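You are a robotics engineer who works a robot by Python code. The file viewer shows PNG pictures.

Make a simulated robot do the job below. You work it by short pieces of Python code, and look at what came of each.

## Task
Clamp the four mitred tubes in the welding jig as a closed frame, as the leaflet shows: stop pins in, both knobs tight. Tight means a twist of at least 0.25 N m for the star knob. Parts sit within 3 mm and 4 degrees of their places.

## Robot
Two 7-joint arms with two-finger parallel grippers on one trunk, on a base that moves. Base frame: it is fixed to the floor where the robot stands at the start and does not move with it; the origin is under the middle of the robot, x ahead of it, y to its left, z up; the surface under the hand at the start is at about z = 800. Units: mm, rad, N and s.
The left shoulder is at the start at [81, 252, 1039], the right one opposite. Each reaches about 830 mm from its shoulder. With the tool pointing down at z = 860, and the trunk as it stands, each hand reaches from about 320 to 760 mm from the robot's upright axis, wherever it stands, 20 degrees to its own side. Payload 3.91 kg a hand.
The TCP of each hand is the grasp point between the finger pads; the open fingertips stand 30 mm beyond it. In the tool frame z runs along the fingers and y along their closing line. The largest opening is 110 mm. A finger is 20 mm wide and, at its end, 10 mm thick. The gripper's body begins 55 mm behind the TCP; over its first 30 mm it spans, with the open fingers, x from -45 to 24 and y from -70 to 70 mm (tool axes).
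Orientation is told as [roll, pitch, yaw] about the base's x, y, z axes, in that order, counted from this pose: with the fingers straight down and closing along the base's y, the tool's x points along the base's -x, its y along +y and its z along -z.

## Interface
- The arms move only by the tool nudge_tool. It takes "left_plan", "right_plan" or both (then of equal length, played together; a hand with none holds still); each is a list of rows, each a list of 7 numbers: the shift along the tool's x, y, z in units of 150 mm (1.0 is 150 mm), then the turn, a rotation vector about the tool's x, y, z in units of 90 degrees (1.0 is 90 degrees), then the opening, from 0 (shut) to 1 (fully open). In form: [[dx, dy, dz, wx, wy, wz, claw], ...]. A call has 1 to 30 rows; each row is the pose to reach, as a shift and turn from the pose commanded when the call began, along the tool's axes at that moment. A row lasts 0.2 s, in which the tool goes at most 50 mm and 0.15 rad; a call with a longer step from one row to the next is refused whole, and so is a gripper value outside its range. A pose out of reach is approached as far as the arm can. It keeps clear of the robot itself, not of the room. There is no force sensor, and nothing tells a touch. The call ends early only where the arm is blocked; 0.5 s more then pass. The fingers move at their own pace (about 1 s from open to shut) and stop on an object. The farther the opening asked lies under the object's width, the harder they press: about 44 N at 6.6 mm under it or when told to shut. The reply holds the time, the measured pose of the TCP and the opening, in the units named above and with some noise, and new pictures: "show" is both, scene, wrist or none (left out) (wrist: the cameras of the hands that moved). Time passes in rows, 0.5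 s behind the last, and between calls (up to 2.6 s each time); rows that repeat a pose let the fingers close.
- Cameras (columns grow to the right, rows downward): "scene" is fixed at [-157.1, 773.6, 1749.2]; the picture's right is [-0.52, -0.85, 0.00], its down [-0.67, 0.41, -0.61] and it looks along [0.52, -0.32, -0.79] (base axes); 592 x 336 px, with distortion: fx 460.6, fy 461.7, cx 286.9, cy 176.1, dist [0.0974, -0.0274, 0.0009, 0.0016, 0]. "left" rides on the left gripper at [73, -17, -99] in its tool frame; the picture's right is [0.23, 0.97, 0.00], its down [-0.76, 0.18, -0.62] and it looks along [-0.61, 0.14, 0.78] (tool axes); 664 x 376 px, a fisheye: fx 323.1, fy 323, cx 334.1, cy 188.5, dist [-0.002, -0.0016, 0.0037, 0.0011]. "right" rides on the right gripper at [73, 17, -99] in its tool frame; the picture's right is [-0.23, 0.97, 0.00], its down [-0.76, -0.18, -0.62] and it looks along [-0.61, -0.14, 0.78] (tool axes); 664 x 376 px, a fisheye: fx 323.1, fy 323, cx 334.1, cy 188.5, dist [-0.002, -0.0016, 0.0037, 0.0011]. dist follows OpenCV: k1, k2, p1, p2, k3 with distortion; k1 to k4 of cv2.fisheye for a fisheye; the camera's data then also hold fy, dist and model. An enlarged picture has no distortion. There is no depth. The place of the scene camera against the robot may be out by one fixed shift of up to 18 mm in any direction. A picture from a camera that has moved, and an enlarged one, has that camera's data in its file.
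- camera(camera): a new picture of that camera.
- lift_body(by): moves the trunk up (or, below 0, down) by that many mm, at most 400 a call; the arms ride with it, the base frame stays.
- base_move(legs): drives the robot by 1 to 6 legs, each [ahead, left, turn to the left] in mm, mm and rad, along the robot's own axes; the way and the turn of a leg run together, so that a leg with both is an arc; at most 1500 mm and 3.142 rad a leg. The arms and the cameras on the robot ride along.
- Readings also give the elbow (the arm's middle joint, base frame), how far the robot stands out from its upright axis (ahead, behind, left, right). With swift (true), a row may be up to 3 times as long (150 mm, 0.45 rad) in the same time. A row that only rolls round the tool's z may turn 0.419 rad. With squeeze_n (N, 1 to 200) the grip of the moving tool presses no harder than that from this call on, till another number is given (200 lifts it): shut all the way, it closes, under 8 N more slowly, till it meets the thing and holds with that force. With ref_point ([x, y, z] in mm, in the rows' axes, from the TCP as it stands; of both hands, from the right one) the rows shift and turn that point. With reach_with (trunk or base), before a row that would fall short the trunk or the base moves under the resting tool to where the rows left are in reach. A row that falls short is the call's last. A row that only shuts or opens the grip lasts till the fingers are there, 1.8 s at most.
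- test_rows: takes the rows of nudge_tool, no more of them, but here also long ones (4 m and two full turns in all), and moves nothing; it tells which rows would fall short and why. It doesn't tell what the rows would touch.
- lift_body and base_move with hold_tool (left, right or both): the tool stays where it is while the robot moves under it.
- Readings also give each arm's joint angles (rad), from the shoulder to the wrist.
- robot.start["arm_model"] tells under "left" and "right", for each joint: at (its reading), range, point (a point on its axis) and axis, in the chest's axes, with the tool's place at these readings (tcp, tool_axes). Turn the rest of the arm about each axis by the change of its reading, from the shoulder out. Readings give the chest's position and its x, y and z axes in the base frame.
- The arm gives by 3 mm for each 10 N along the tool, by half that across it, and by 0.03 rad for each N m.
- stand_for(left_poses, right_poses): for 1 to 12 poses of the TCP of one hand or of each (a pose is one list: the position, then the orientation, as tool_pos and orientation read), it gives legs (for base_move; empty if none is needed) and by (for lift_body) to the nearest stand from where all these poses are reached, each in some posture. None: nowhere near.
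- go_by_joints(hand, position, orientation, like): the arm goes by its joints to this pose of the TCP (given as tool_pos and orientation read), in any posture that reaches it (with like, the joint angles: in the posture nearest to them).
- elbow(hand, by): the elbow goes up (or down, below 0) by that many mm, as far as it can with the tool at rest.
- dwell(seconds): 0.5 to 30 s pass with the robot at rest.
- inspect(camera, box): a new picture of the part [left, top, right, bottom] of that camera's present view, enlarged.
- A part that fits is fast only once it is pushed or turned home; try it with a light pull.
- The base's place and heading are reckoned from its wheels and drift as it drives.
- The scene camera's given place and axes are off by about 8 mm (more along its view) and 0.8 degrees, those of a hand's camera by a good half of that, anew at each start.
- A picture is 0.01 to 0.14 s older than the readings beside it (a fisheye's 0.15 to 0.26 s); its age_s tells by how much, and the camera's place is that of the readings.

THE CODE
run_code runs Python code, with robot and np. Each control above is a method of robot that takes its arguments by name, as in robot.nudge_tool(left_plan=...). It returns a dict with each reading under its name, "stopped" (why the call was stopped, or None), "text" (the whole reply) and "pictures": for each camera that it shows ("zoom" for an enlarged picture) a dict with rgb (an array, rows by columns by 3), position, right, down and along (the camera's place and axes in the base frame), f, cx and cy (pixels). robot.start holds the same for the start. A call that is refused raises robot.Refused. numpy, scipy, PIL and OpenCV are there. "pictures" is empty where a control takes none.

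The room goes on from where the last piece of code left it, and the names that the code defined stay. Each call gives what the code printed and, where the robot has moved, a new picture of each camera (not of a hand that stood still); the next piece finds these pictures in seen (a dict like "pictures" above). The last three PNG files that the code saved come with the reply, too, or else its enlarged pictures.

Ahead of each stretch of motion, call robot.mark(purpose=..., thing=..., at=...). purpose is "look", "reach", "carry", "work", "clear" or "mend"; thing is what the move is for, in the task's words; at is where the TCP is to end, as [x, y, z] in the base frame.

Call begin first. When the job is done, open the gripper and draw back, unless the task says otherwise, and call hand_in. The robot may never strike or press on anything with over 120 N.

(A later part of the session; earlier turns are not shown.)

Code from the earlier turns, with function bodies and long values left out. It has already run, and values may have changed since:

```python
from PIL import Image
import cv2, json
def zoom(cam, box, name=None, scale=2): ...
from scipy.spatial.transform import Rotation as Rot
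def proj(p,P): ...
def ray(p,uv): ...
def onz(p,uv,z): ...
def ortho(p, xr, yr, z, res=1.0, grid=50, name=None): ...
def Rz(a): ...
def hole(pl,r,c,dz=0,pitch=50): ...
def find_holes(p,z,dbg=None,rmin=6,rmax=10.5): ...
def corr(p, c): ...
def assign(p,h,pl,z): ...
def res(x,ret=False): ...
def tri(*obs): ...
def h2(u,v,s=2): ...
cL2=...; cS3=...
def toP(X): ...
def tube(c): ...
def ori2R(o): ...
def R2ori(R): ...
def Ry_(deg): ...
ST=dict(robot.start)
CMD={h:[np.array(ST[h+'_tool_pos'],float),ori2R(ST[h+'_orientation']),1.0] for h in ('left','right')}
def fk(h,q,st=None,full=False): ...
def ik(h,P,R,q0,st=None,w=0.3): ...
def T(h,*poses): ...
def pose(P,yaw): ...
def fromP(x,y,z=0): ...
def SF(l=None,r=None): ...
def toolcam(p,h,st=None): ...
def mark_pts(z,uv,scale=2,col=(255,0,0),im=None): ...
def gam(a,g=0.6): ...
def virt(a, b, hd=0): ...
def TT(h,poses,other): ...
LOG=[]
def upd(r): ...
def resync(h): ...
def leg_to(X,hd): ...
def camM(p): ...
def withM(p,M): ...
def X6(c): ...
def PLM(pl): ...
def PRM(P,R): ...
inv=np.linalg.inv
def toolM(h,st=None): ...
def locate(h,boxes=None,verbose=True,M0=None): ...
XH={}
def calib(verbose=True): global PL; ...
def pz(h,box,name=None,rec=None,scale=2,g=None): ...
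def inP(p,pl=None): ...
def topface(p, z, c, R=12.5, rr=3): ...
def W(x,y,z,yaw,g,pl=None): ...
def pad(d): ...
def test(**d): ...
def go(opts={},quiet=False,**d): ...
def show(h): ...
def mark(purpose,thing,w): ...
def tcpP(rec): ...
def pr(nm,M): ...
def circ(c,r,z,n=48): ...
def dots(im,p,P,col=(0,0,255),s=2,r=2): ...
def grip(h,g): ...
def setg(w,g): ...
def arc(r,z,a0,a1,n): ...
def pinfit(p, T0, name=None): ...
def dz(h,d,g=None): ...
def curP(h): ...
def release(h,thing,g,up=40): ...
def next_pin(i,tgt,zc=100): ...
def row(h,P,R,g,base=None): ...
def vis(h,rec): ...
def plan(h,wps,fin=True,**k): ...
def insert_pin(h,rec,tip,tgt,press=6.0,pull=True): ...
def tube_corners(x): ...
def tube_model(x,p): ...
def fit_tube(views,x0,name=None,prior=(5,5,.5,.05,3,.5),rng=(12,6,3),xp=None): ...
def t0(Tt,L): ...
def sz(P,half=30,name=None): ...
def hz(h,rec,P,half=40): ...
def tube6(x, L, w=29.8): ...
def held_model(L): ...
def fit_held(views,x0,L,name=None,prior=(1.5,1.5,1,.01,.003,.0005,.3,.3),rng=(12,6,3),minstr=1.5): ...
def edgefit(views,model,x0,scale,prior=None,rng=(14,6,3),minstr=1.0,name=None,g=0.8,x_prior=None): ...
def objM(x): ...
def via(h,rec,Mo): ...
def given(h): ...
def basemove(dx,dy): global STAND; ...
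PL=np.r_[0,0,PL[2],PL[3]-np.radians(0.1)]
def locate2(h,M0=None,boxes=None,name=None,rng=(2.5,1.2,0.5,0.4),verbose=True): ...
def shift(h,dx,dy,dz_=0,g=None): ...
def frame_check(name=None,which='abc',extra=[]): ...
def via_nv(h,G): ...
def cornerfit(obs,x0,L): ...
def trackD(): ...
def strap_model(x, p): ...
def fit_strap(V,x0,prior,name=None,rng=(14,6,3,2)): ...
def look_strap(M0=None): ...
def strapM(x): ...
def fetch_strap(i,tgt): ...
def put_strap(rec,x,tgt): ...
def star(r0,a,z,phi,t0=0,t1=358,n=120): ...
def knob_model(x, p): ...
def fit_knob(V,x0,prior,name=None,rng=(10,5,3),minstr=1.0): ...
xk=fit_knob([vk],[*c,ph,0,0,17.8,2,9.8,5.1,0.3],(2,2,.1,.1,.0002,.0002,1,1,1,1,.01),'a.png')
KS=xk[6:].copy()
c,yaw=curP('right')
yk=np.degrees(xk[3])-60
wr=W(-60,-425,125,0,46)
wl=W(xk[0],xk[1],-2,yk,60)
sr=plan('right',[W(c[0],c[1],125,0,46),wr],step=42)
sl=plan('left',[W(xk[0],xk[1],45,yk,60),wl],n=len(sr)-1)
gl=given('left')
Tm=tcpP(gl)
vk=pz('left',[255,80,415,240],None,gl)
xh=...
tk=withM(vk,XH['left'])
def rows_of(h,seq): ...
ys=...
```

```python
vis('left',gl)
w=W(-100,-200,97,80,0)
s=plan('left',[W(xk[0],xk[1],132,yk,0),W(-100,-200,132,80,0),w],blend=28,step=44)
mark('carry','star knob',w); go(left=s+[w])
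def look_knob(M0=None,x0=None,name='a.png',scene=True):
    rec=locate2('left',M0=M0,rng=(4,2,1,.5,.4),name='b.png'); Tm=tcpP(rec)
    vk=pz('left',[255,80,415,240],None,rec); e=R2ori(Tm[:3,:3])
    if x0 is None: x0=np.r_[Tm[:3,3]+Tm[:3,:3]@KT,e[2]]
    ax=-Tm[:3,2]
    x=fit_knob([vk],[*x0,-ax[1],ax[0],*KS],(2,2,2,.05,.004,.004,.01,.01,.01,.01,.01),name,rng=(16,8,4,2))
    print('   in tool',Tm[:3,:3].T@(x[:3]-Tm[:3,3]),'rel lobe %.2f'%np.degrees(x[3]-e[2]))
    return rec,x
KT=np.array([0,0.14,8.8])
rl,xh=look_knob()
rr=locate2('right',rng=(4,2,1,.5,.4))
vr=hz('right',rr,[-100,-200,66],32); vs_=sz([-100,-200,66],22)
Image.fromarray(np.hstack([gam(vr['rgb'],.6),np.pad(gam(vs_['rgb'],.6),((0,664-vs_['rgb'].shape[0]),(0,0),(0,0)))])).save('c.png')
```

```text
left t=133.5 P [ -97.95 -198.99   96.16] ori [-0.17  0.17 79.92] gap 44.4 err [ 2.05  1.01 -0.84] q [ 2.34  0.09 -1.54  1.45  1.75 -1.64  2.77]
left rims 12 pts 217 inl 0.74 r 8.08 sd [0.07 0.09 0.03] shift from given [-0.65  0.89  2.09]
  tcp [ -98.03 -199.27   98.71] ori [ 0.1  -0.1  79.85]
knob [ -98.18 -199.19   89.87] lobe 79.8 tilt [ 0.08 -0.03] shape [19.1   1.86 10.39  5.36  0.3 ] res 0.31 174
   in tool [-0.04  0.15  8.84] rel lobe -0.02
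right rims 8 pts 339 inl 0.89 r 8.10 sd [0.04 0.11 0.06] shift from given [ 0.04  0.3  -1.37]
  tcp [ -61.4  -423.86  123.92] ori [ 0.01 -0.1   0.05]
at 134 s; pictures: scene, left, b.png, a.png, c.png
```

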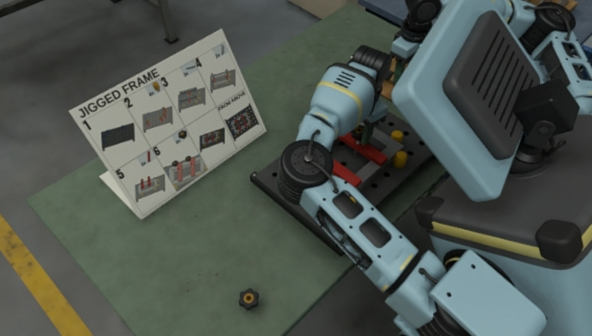

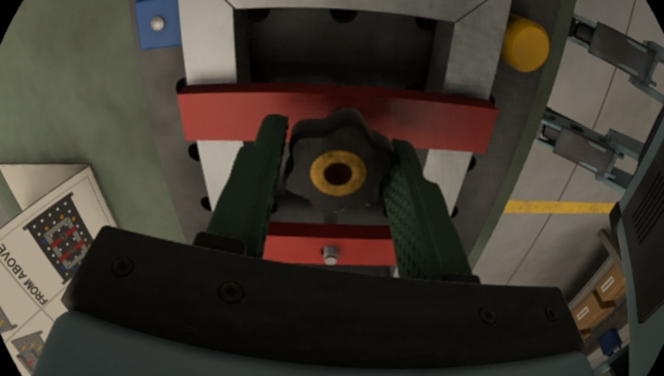

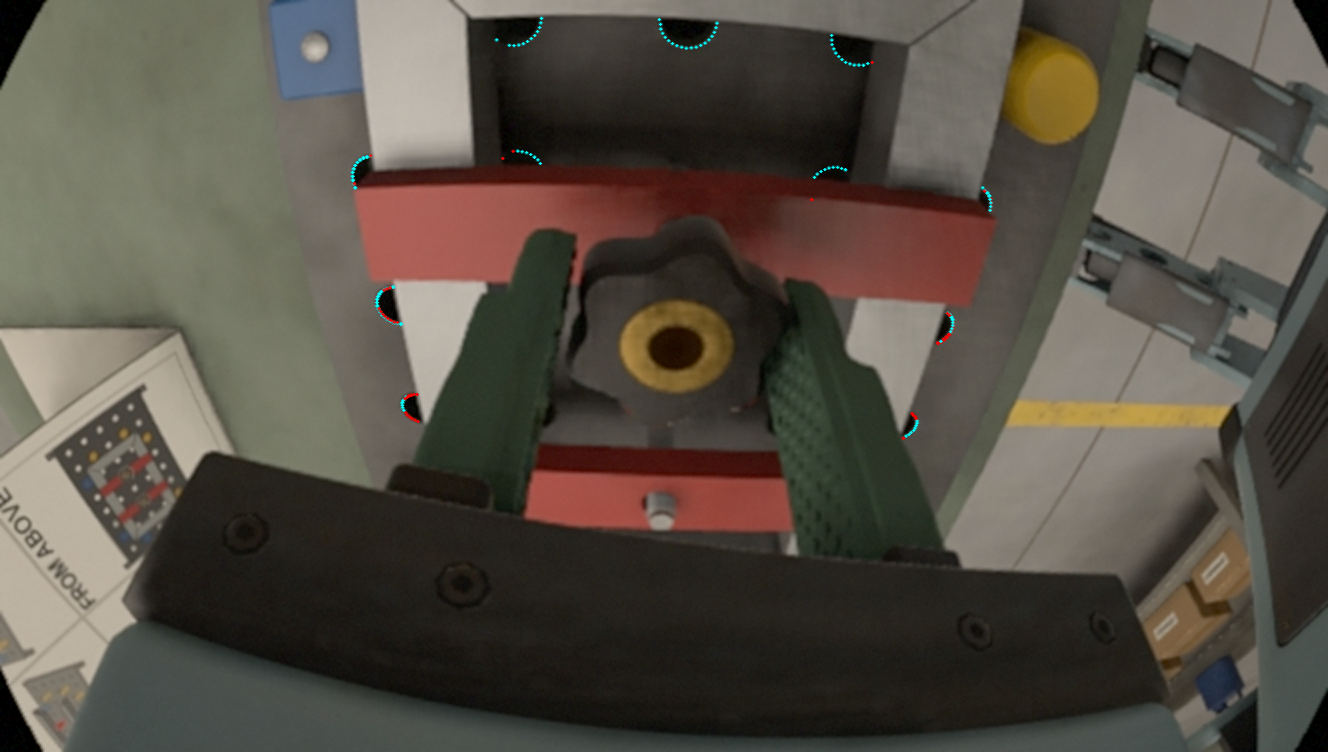

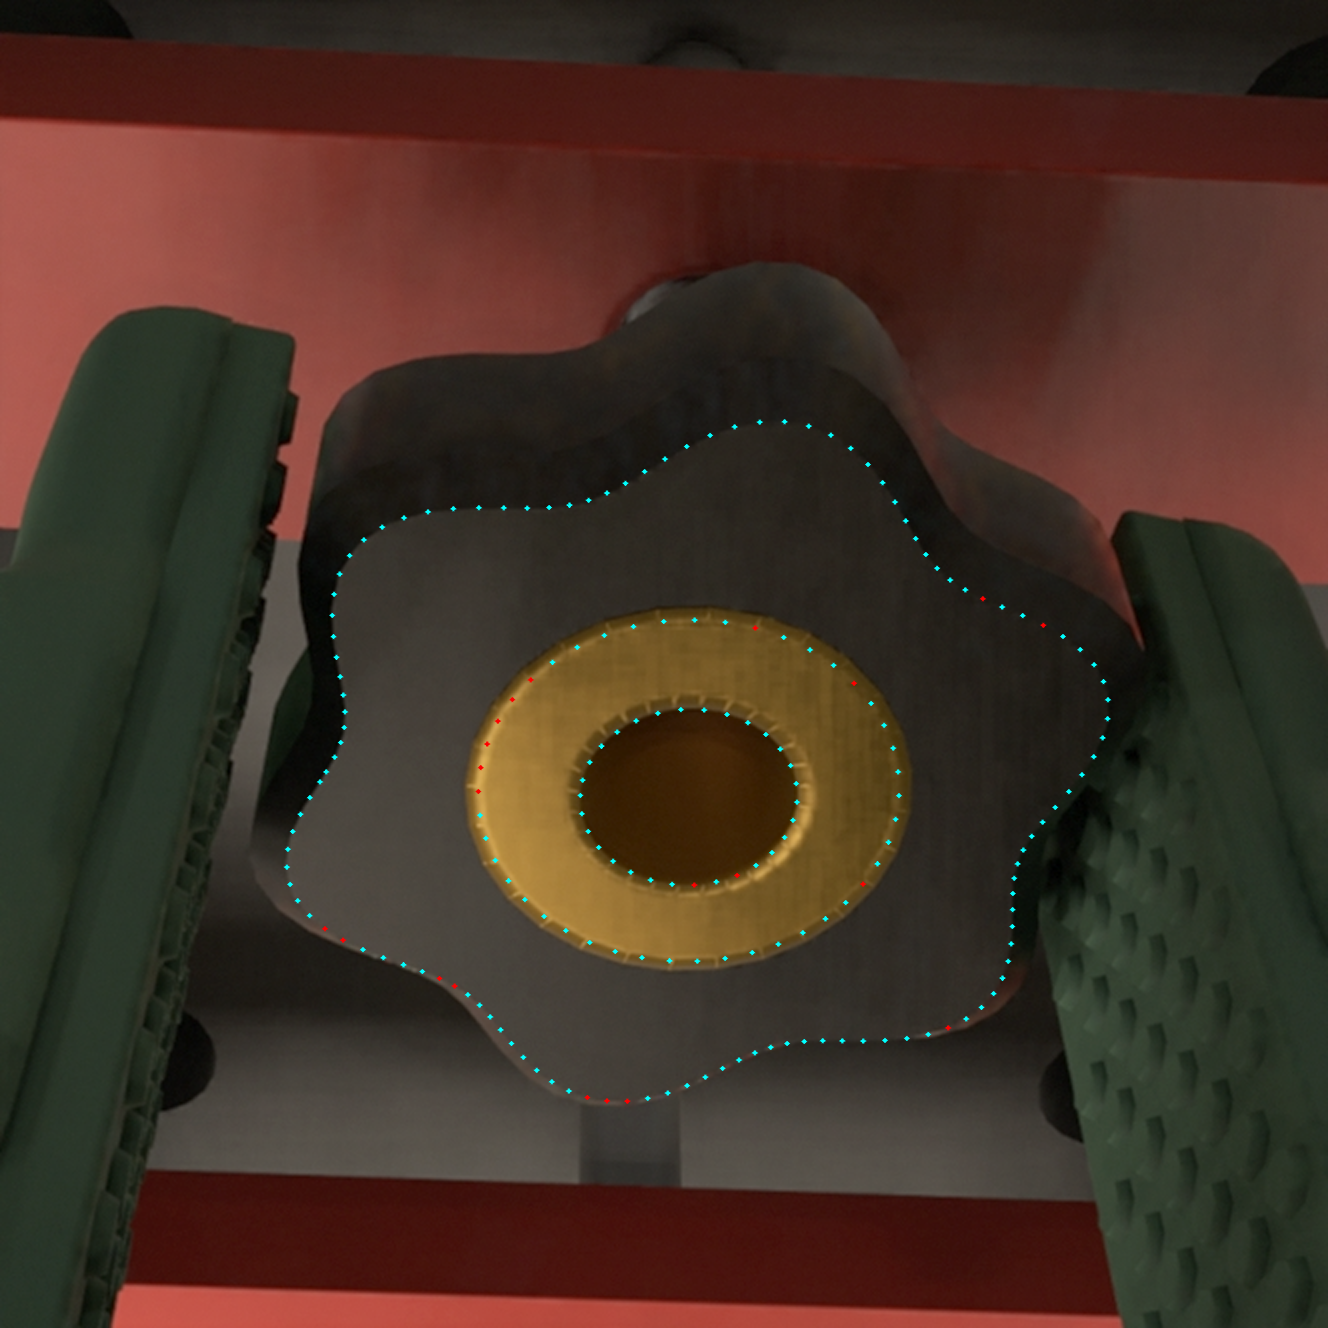

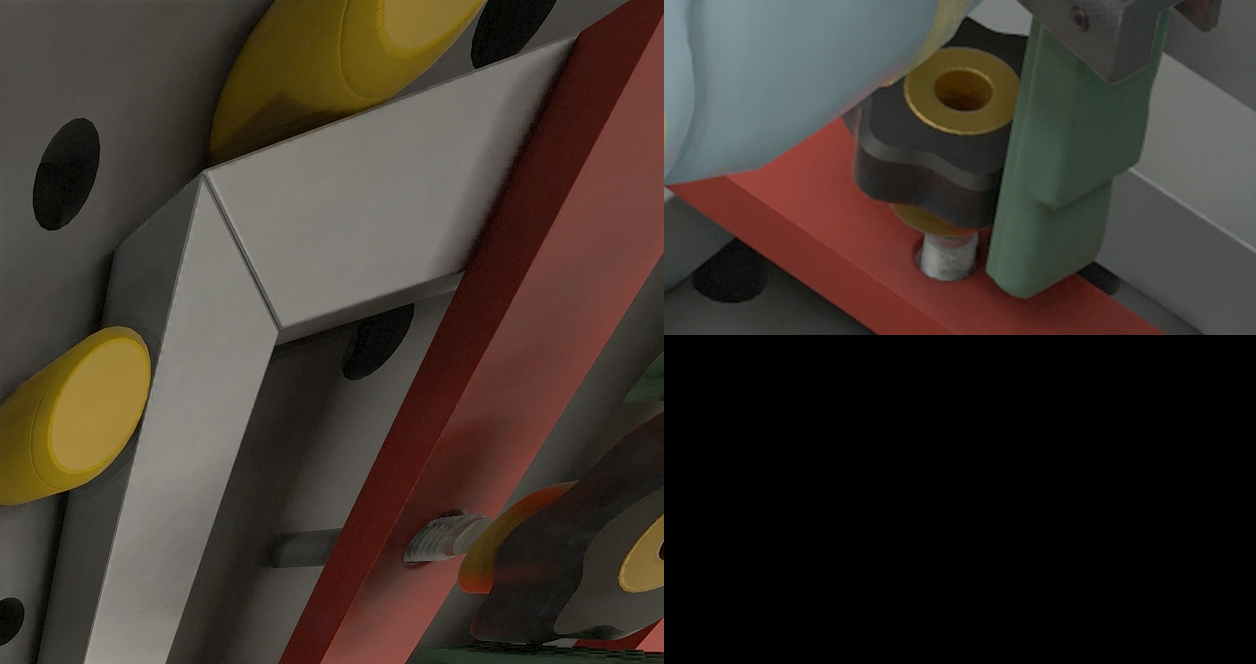

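```python
def ring_model(x,p):
    a,b=arc(10.39,0,0,355,72); c,d=arc(5.36,0,0,350,36)
    return np.vstack([a,c])+x[:3],np.vstack([b,d])
vr=hz('right',rr,[-100,-200,88],22); vs_=sz([-100,-200,88],14); vk=pz('left',[255,80,415,240],None,rl)
for nm,V in (('scene+right',[vs_,vr]),('scene+left',[vs_,vk]),('right+left',[vr,vk])):
    x,e,n=edgefit(V,ring_model,xh[:3],[1,1,1],prior=[3,3,3],rng=(20,8,4),name='a.png' if nm=='scene+right' else None); print(nm,x,e,n)
# stud tops as landmarks
def stud_model(x,p):
    a,b=arc(x[3],0,0,350,36); return a+x[:3],b
v1=hz('left',rl,[-100,-100,52],20); v2=hz('right',rr,[-100,-100,52],15)
print(edgefit([v1,cL2p:=inP(cL2),inP(cS3)],stud_model,[-100,-100,52.5,4.1],[1,1,1,1],prior=[2,2,2,.5],rng=(8,4,2),name='b.png'))
```

```text
scene+right [ -98.11 -198.36   89.16] 1.4498777462515835 119
scene+left [ -98.13 -198.65   89.04] 1.3718510472989716 204
right+left [ -98.11 -199.4    90.  ] 0.6067984797685455 115
Traceback (most recent call last):
  File "code78", line 11, in <module>
    v1=hz('left',rl,[-100,-100,52],20); v2=hz('right',rr,[-100,-100,52],15)
                                           ~~^^^^^^^^^^^^^^^^^^^^^^^^^^^^^^
  File "code39", line 8, in hz
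    return pz(h,b,None,rec)
  File "code18", line 34, in pz
    z=withM(zoom(h,box),rec['M'])
            ~~~~^^^^^^^
  File "code2", line 3, in zoom
    r=robot.inspect(camera=cam, box=[int(b) for b in box])
Refused: 696 is not a number from 0 to 664
at 134 s; pictures: a.png
```

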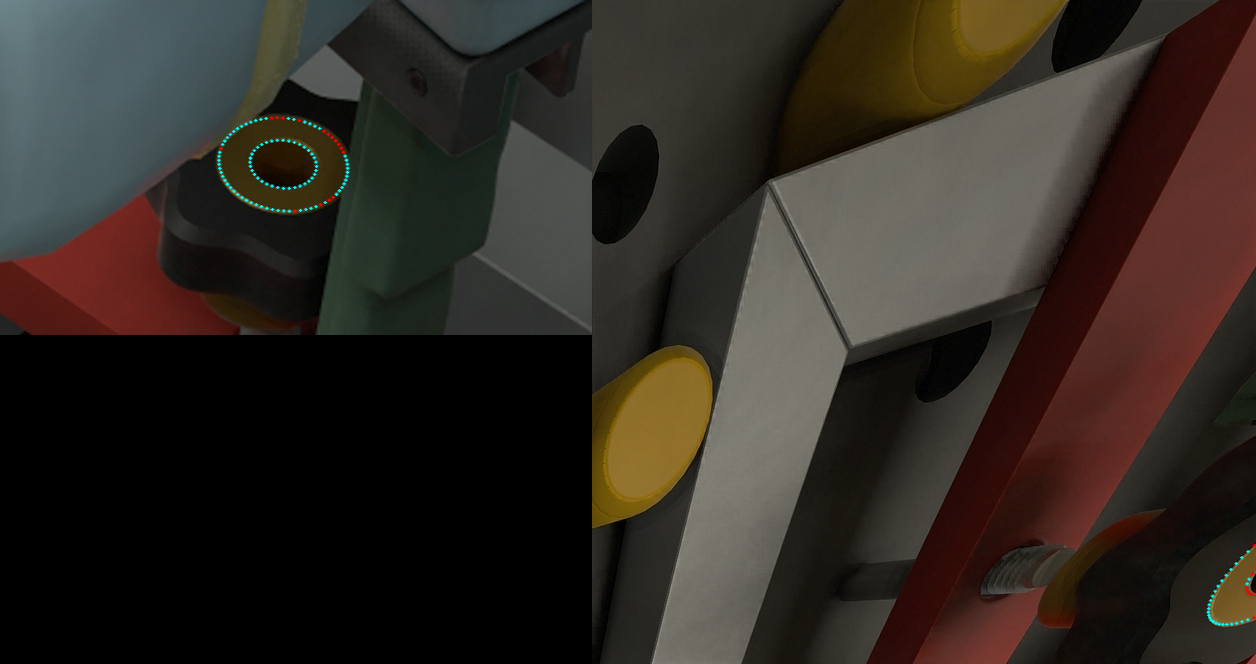

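```python
def knobM(x): return PRM(x[:3],Rz(x[3])@Rot.from_rotvec([x[4],x[5],0]).as_matrix())
rl['M'][:3,3]+=np.array([-98.15,-198.9,89.4])-xh[:3]; xh[:3]=[-98.15,-198.9,89.4]
fk_=via('left',rl,PRM(xh[:3],Rot.from_rotvec([xh[4],xh[5],0]).as_matrix()@Rz(xh[3])))
t=(-100.3,-200.3)
s=[fk_(*t,86.5,80),fk_(*t,83,80),fk_(*t,80,80),fk_(*t,78,80),fk_(*t,77.5,80)]
mark('carry','star knob',s[-1]); go(left=s+[s[-1]])
def knob_side(z,sy=-200,name='c.png'):
    vr=pz('right',[600,10,664,74],None,rr); vs_=sz([-100,sy,z-8],16)
    return vr,vs_
M0=rl['M'].copy(); M0[:3,3]+=[-1.9,-1.1,-10]
rl,xh=look_knob(M0,name=None)
vs_=sz([-100,-200,72],16); vk=pz('left',[255,80,415,240],None,rl)
print(edgefit([vs_,vk],ring_model,xh[:3],[1,1,1],prior=[3,3,3],rng=(12,6,3),name='a.png'))
```

```text
left t=134.9 P [-100.13 -199.52   85.96] ori [ 0.    0.46 80.27] gap 44.6 err [ 0.01  0.85 -0.38] q [ 2.32  0.09 -1.56  1.46  1.74 -1.61  2.79]
left rims 12 pts 208 inl 0.78 r 8.10 sd [0.07 0.08 0.03] shift from given [-0.52  1.26 -0.41]
  tcp [ -99.87 -199.94   86.99] ori [ 0.07  0.21 80.24]
knob [ -99.98 -200.08   78.14] lobe 80.1 tilt [-0.11  0.09] shape [19.1   1.86 10.39  5.36  0.3 ] res 0.29 174
   in tool [0.12 0.07 8.86] rel lobe -0.13
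(array([ -99.95, -200.19,   78.14]), np.float64(0.49980517161211996), 154)
at 135 s; pictures: scene, left, b.png, a.png
```

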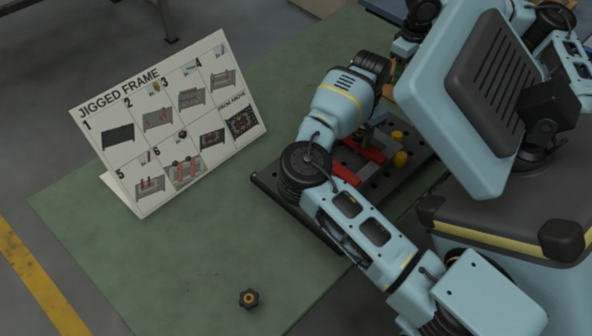

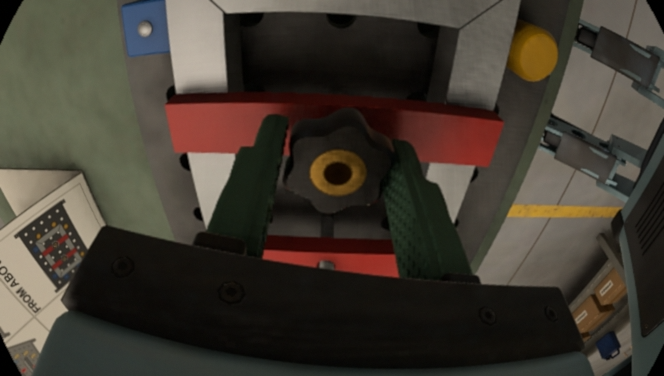

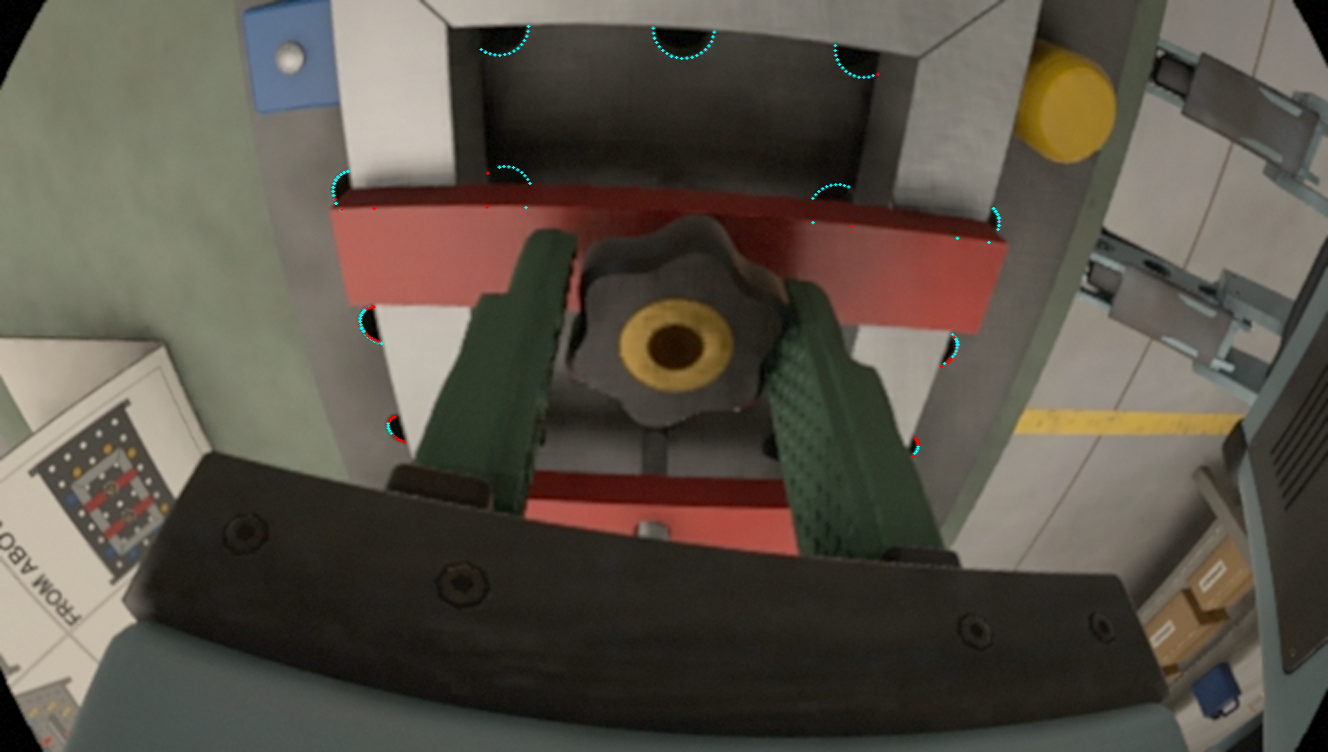

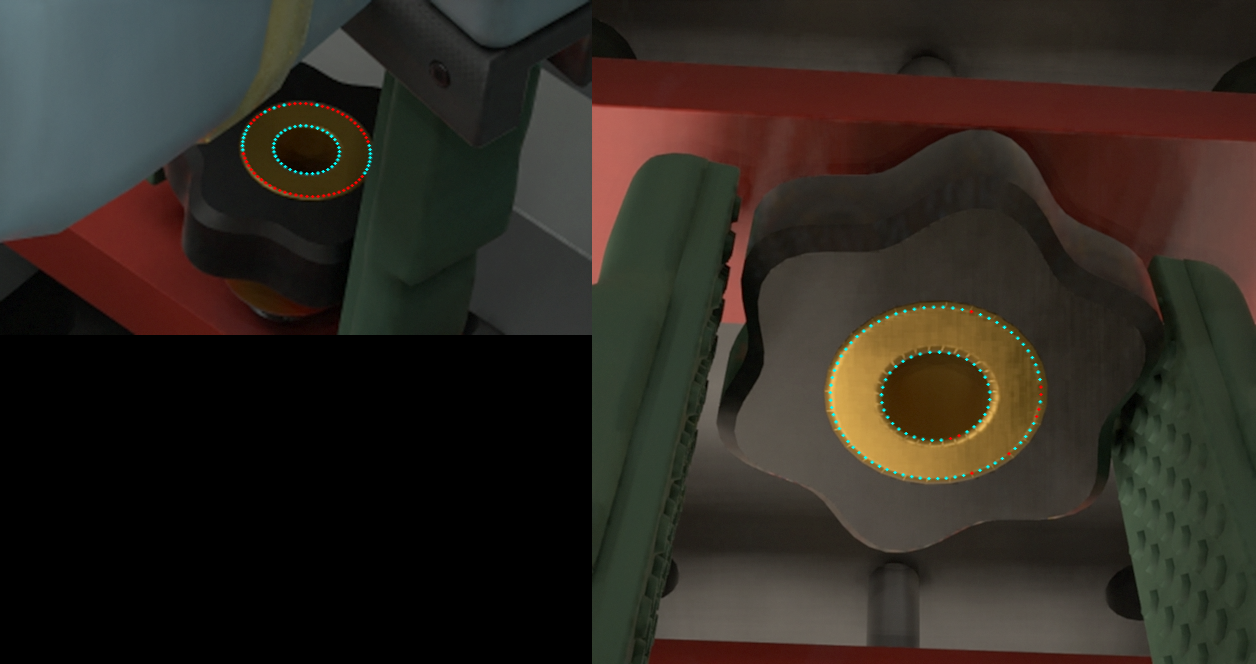

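```python
def roll_seq(h,deg,dzz=0,g=None,step=0.40,start=None,ease=True,fin=True):
    P,R,g0=start or CMD[h]; g=g0 if g is None else g/110
    a=np.radians(deg); n=int(np.ceil(abs(a)/step+(0.8 if ease else 0))); w=np.ones(n)
    if ease and n>=3: w[0]=.65; w[-1]=.55
    t=np.cumsum(w)/w.sum()
    return [(P+[0,0,dzz*u],R@Rot.from_rotvec([0,0,-a*u]).as_matrix(),g) for u in t]
w0=dz('left',-1.5)
s=[w0]+roll_seq('left',-300,-1.0,start=w0,step=0.33); s+=[s[-1]]
mark('work','star knob',s[-1])
try: go(left=s)
except robot.Refused as e:
    print('refused',e)
    s=[w0]+roll_seq('left',-300,0,start=w0,step=0.33); s+=[s[-1]]; go(left=s)
rl,xh=look_knob()
print((inv(PLM(PL))@PRM(*CMD['left'][:2]))[:3,3], LOG[-1]['text'].split('\n')[6])
```

```text
left t=138.9 P [-101.42 -199.32   85.76] ori [ -0.06  -0.06 140.54] gap 44.6 err [-1.28  1.05  1.92] q [ 2.22  0.07 -1.43  1.46  1.62 -1.73 -2.43]
left rims 15 pts 490 inl 0.90 r 8.06 sd [0.03 0.05 0.02] shift from given [1.4  2.77 0.28]
  tcp [-100.19 -199.96   85.58] ori [ -0.03  -0.19 141.87]
knob [-100.49 -199.9    76.39] lobe 141.7 tilt [0.1  0.08] shape [19.1   1.86 10.39  5.36  0.3 ] res 0.37 183
   in tool [-0.25  0.15  9.19] rel lobe -0.18
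[-100.14 -200.37   83.84] right_tool_pos: [496.4, -15.0, 963.4]
at 139 s; pictures: scene, left, b.png, a.png
```

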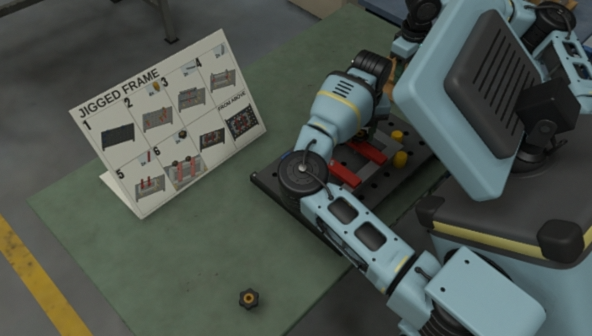

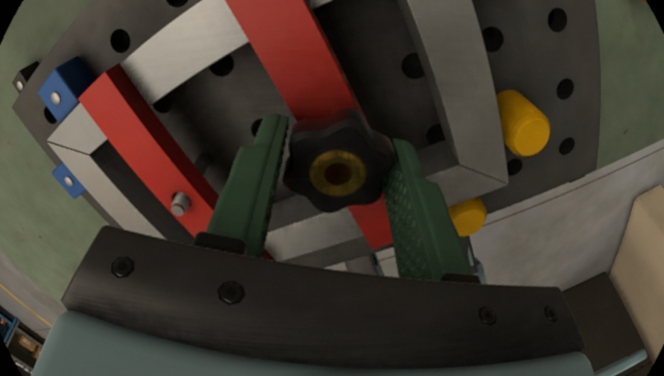

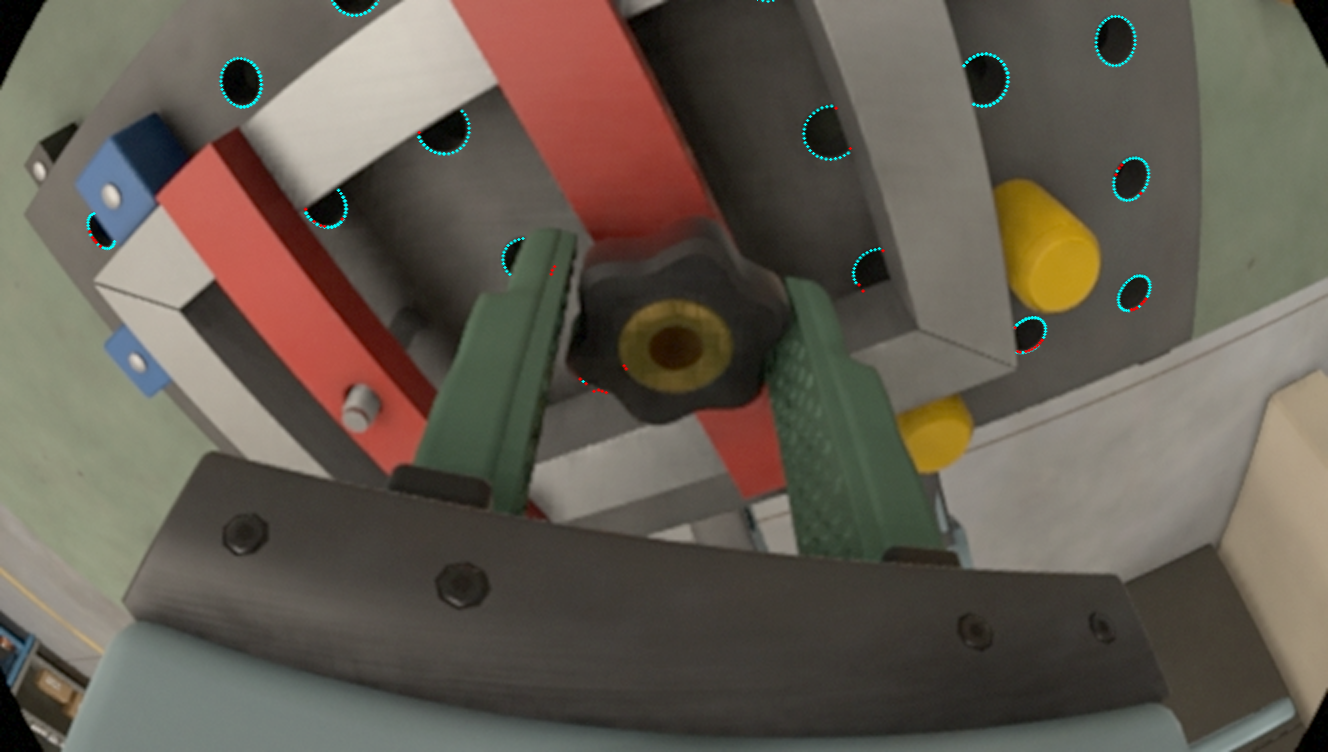

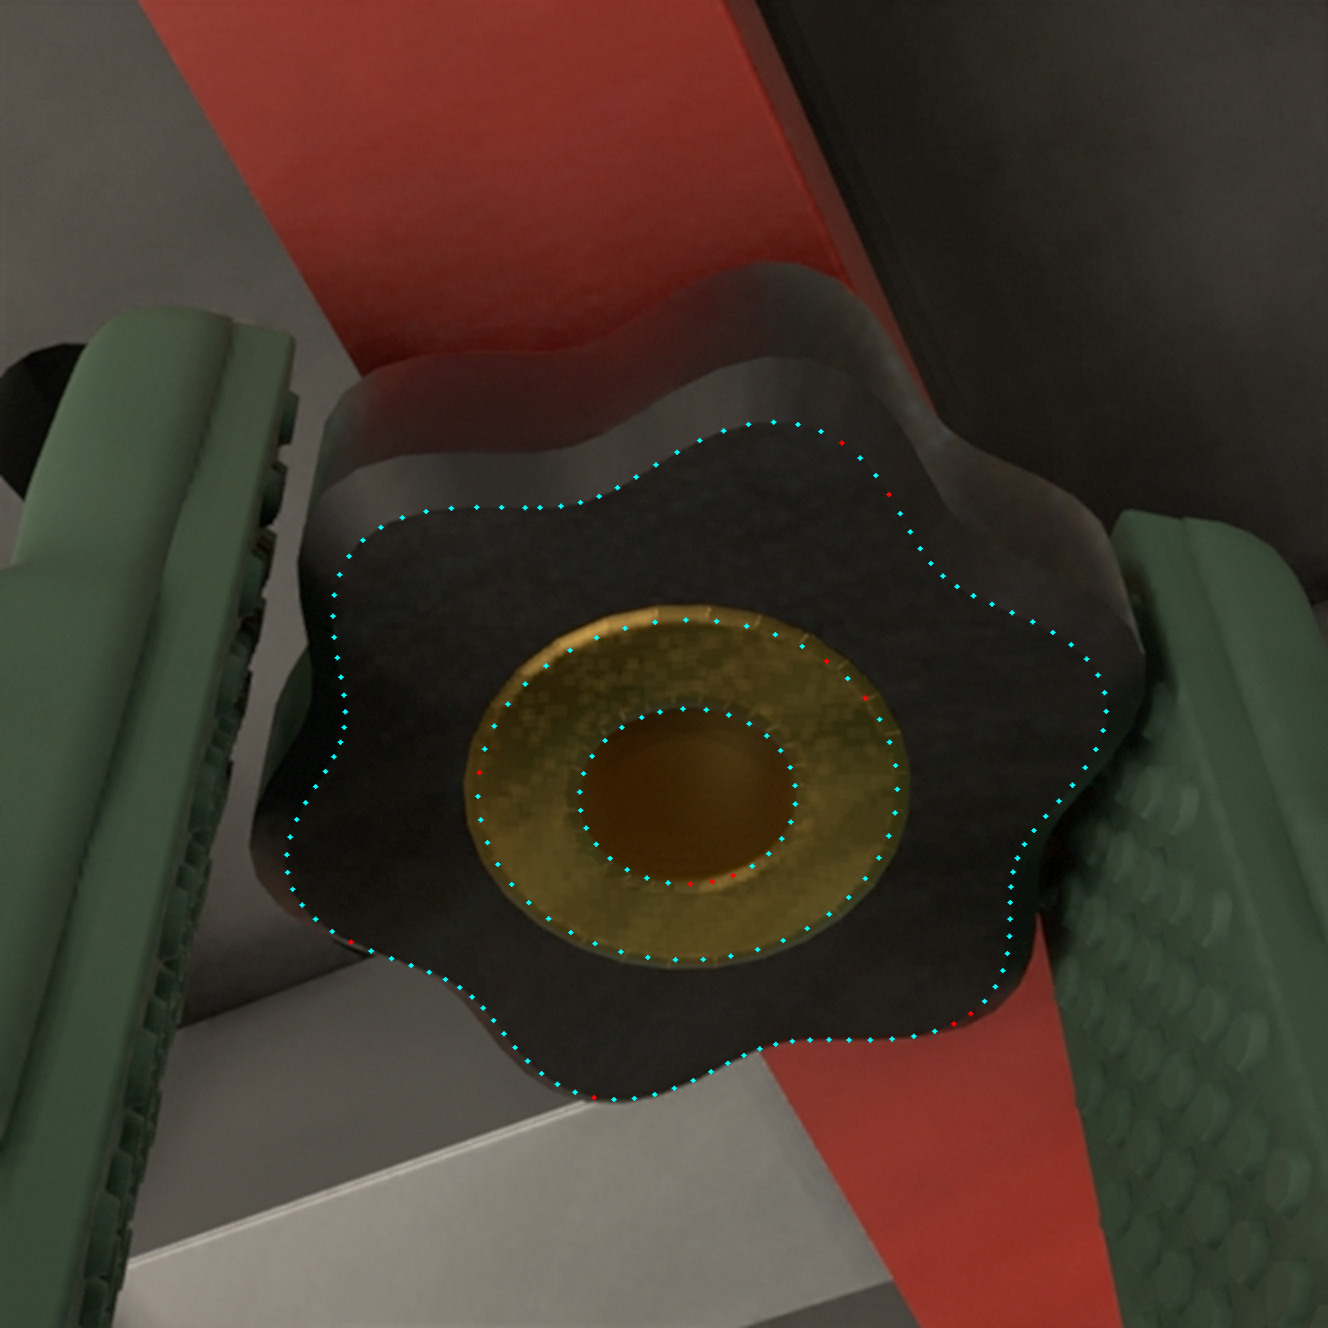

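```python
z0=tcpP(rl)[2,3]
w=dz('left',4.3); mark('work','star knob',w); go(left=[dz('left',4.1),w,w])
rl,xh=look_knob(rl['M'],name=None); print('rose',tcpP(rl)[2,3]-z0)
```

```text
left t=139.6 P [-101.42 -199.32   85.86] ori [ -0.06  -0.06 140.49] gap 44.6 err [-1.28  1.05 -2.28] q [ 2.22  0.07 -1.43  1.46  1.62 -1.73 -2.43]
left rims 14 pts 480 inl 0.88 r 8.06 sd [0.04 0.05 0.02] shift from given [0.64 1.26 0.27]
  tcp [-100.17 -199.94   85.57] ori [  0.04  -0.26 140.43]
knob [-100.45 -199.88   76.46] lobe 140.3 tilt [0.07 0.14] shape [19.1   1.86 10.39  5.36  0.3 ] res 0.29 175
   in tool [-0.22  0.12  9.11] rel lobe -0.15
rose -0.004628132842270816
at 140 s; pictures: scene, b.png
```

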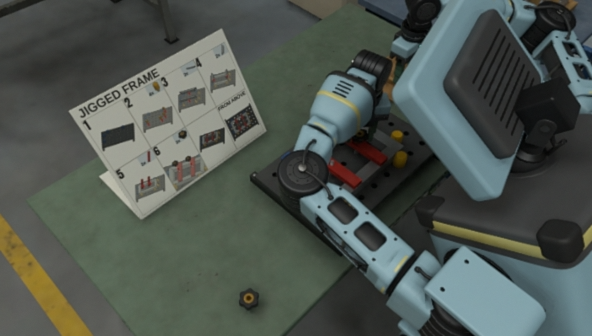

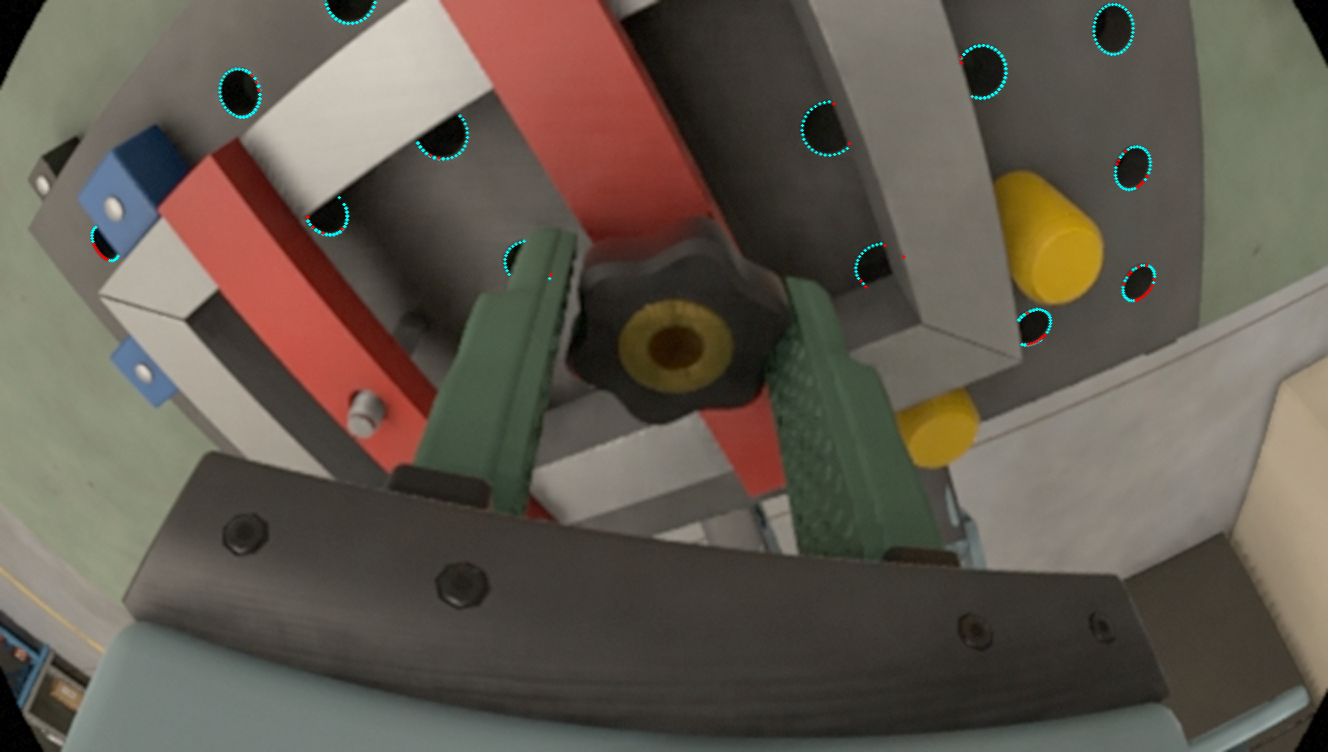

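```python
def stroke(deg=300,lead=0.0,pitch=1.5,back=300,opts={},step=0.415):
    h='left'; w0=dz(h,lead,60)
    s=[w0]+roll_seq(h,back,0,start=w0,step=0.415)
    w1=setg(s[-1],0); s+=[w1]
    s2=roll_seq(h,-deg,-pitch*deg/360,start=w1,step=step)
    mark('work','star knob',s2[-1])
    if len(s)+len(s2)<=30 and not opts: return go(left=s+s2)
    go(left=s,opts=opts,quiet=True); return go(left=s2+[s2[-1]])
def fresh_M0(h):
    return given(h)['M']
r=stroke(lead=-2.6)
print(ST['left_orientation'],R2ori(CMD['left'][1]))
vr=pz('right',[560,10,664,114],None,rr)
im=cv2.resize(gam(vr['rgb'],.6),None,fx=2,fy=2,interpolation=cv2.INTER_CUBIC)
dots(im,vr,circ([-100,-200],11,44)); dots(im,vr,circ([-100,-200],11,48),(0,255,255))
Image.fromarray(im).save('c.png')
```

```text
left t=146.6 P [-100.91 -200.67   82.16] ori [ -0.    -0.11 140.03] gap 44.6 err [-0.77 -0.3  -2.13] q [ 2.21  0.07 -1.42  1.46  1.61 -1.73 -2.44]
[0.0, -0.002, 2.671] [ 0.   -0.    2.67]
at 147 s; pictures: scene, c.png
```

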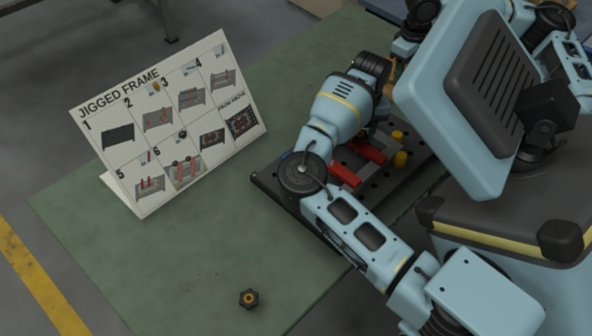

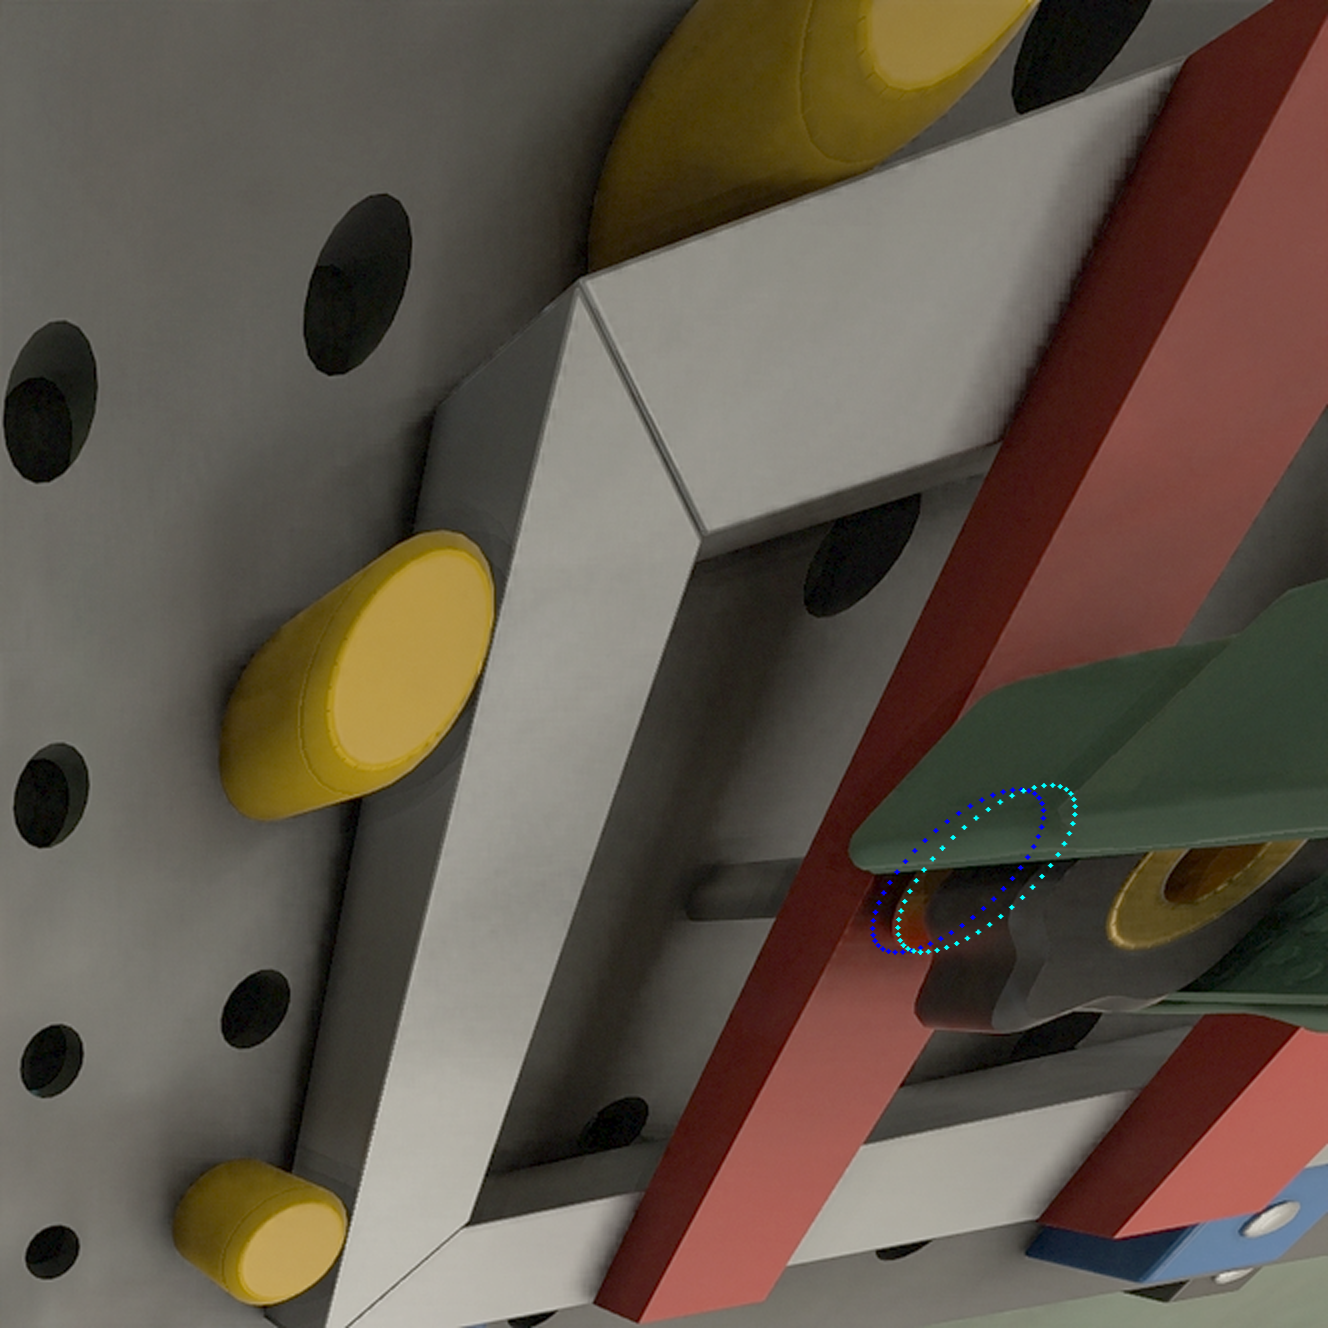

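```python
def knob_z(z0,sy=-200,name='c.png',box=[600,20,664,84]):
    vr=pz('right',box,None,rr)
    def m(x,p):
        a,b=arc(10.6,0,-100,100,50); c,d=arc(5.4,0,-60,170,30); return np.vstack([a,c])+[-100,sy,x[0]],np.vstack([b,d])
    x,e,n=edgefit([vr],m,[z0],[1],prior=[3],rng=(14,6,3),name=name); print('knob top z',x,e,n); return x[0]
knob_z(75.3)
rl,xh=look_knob(name=None)
```

```text
knob top z [75.39] 0.8800606871190827 70
left rims 2 pts 25 inl 0.48 r 7.98 sd [0.61 0.55 0.2 ] shift from given [1.75 0.45 1.34]
  tcp [ -98.47 -200.51   85.57] ori [ -0.27  -0.12 140.49]
knob [ -98.55 -200.58   76.98] lobe 140.5 tilt [ 0.24 -0.16] shape [19.1   1.86 10.39  5.36  0.3 ] res 0.27 171
   in tool [0.   0.15 8.59] rel lobe 0.00
at 147 s; pictures: c.png, b.png
```

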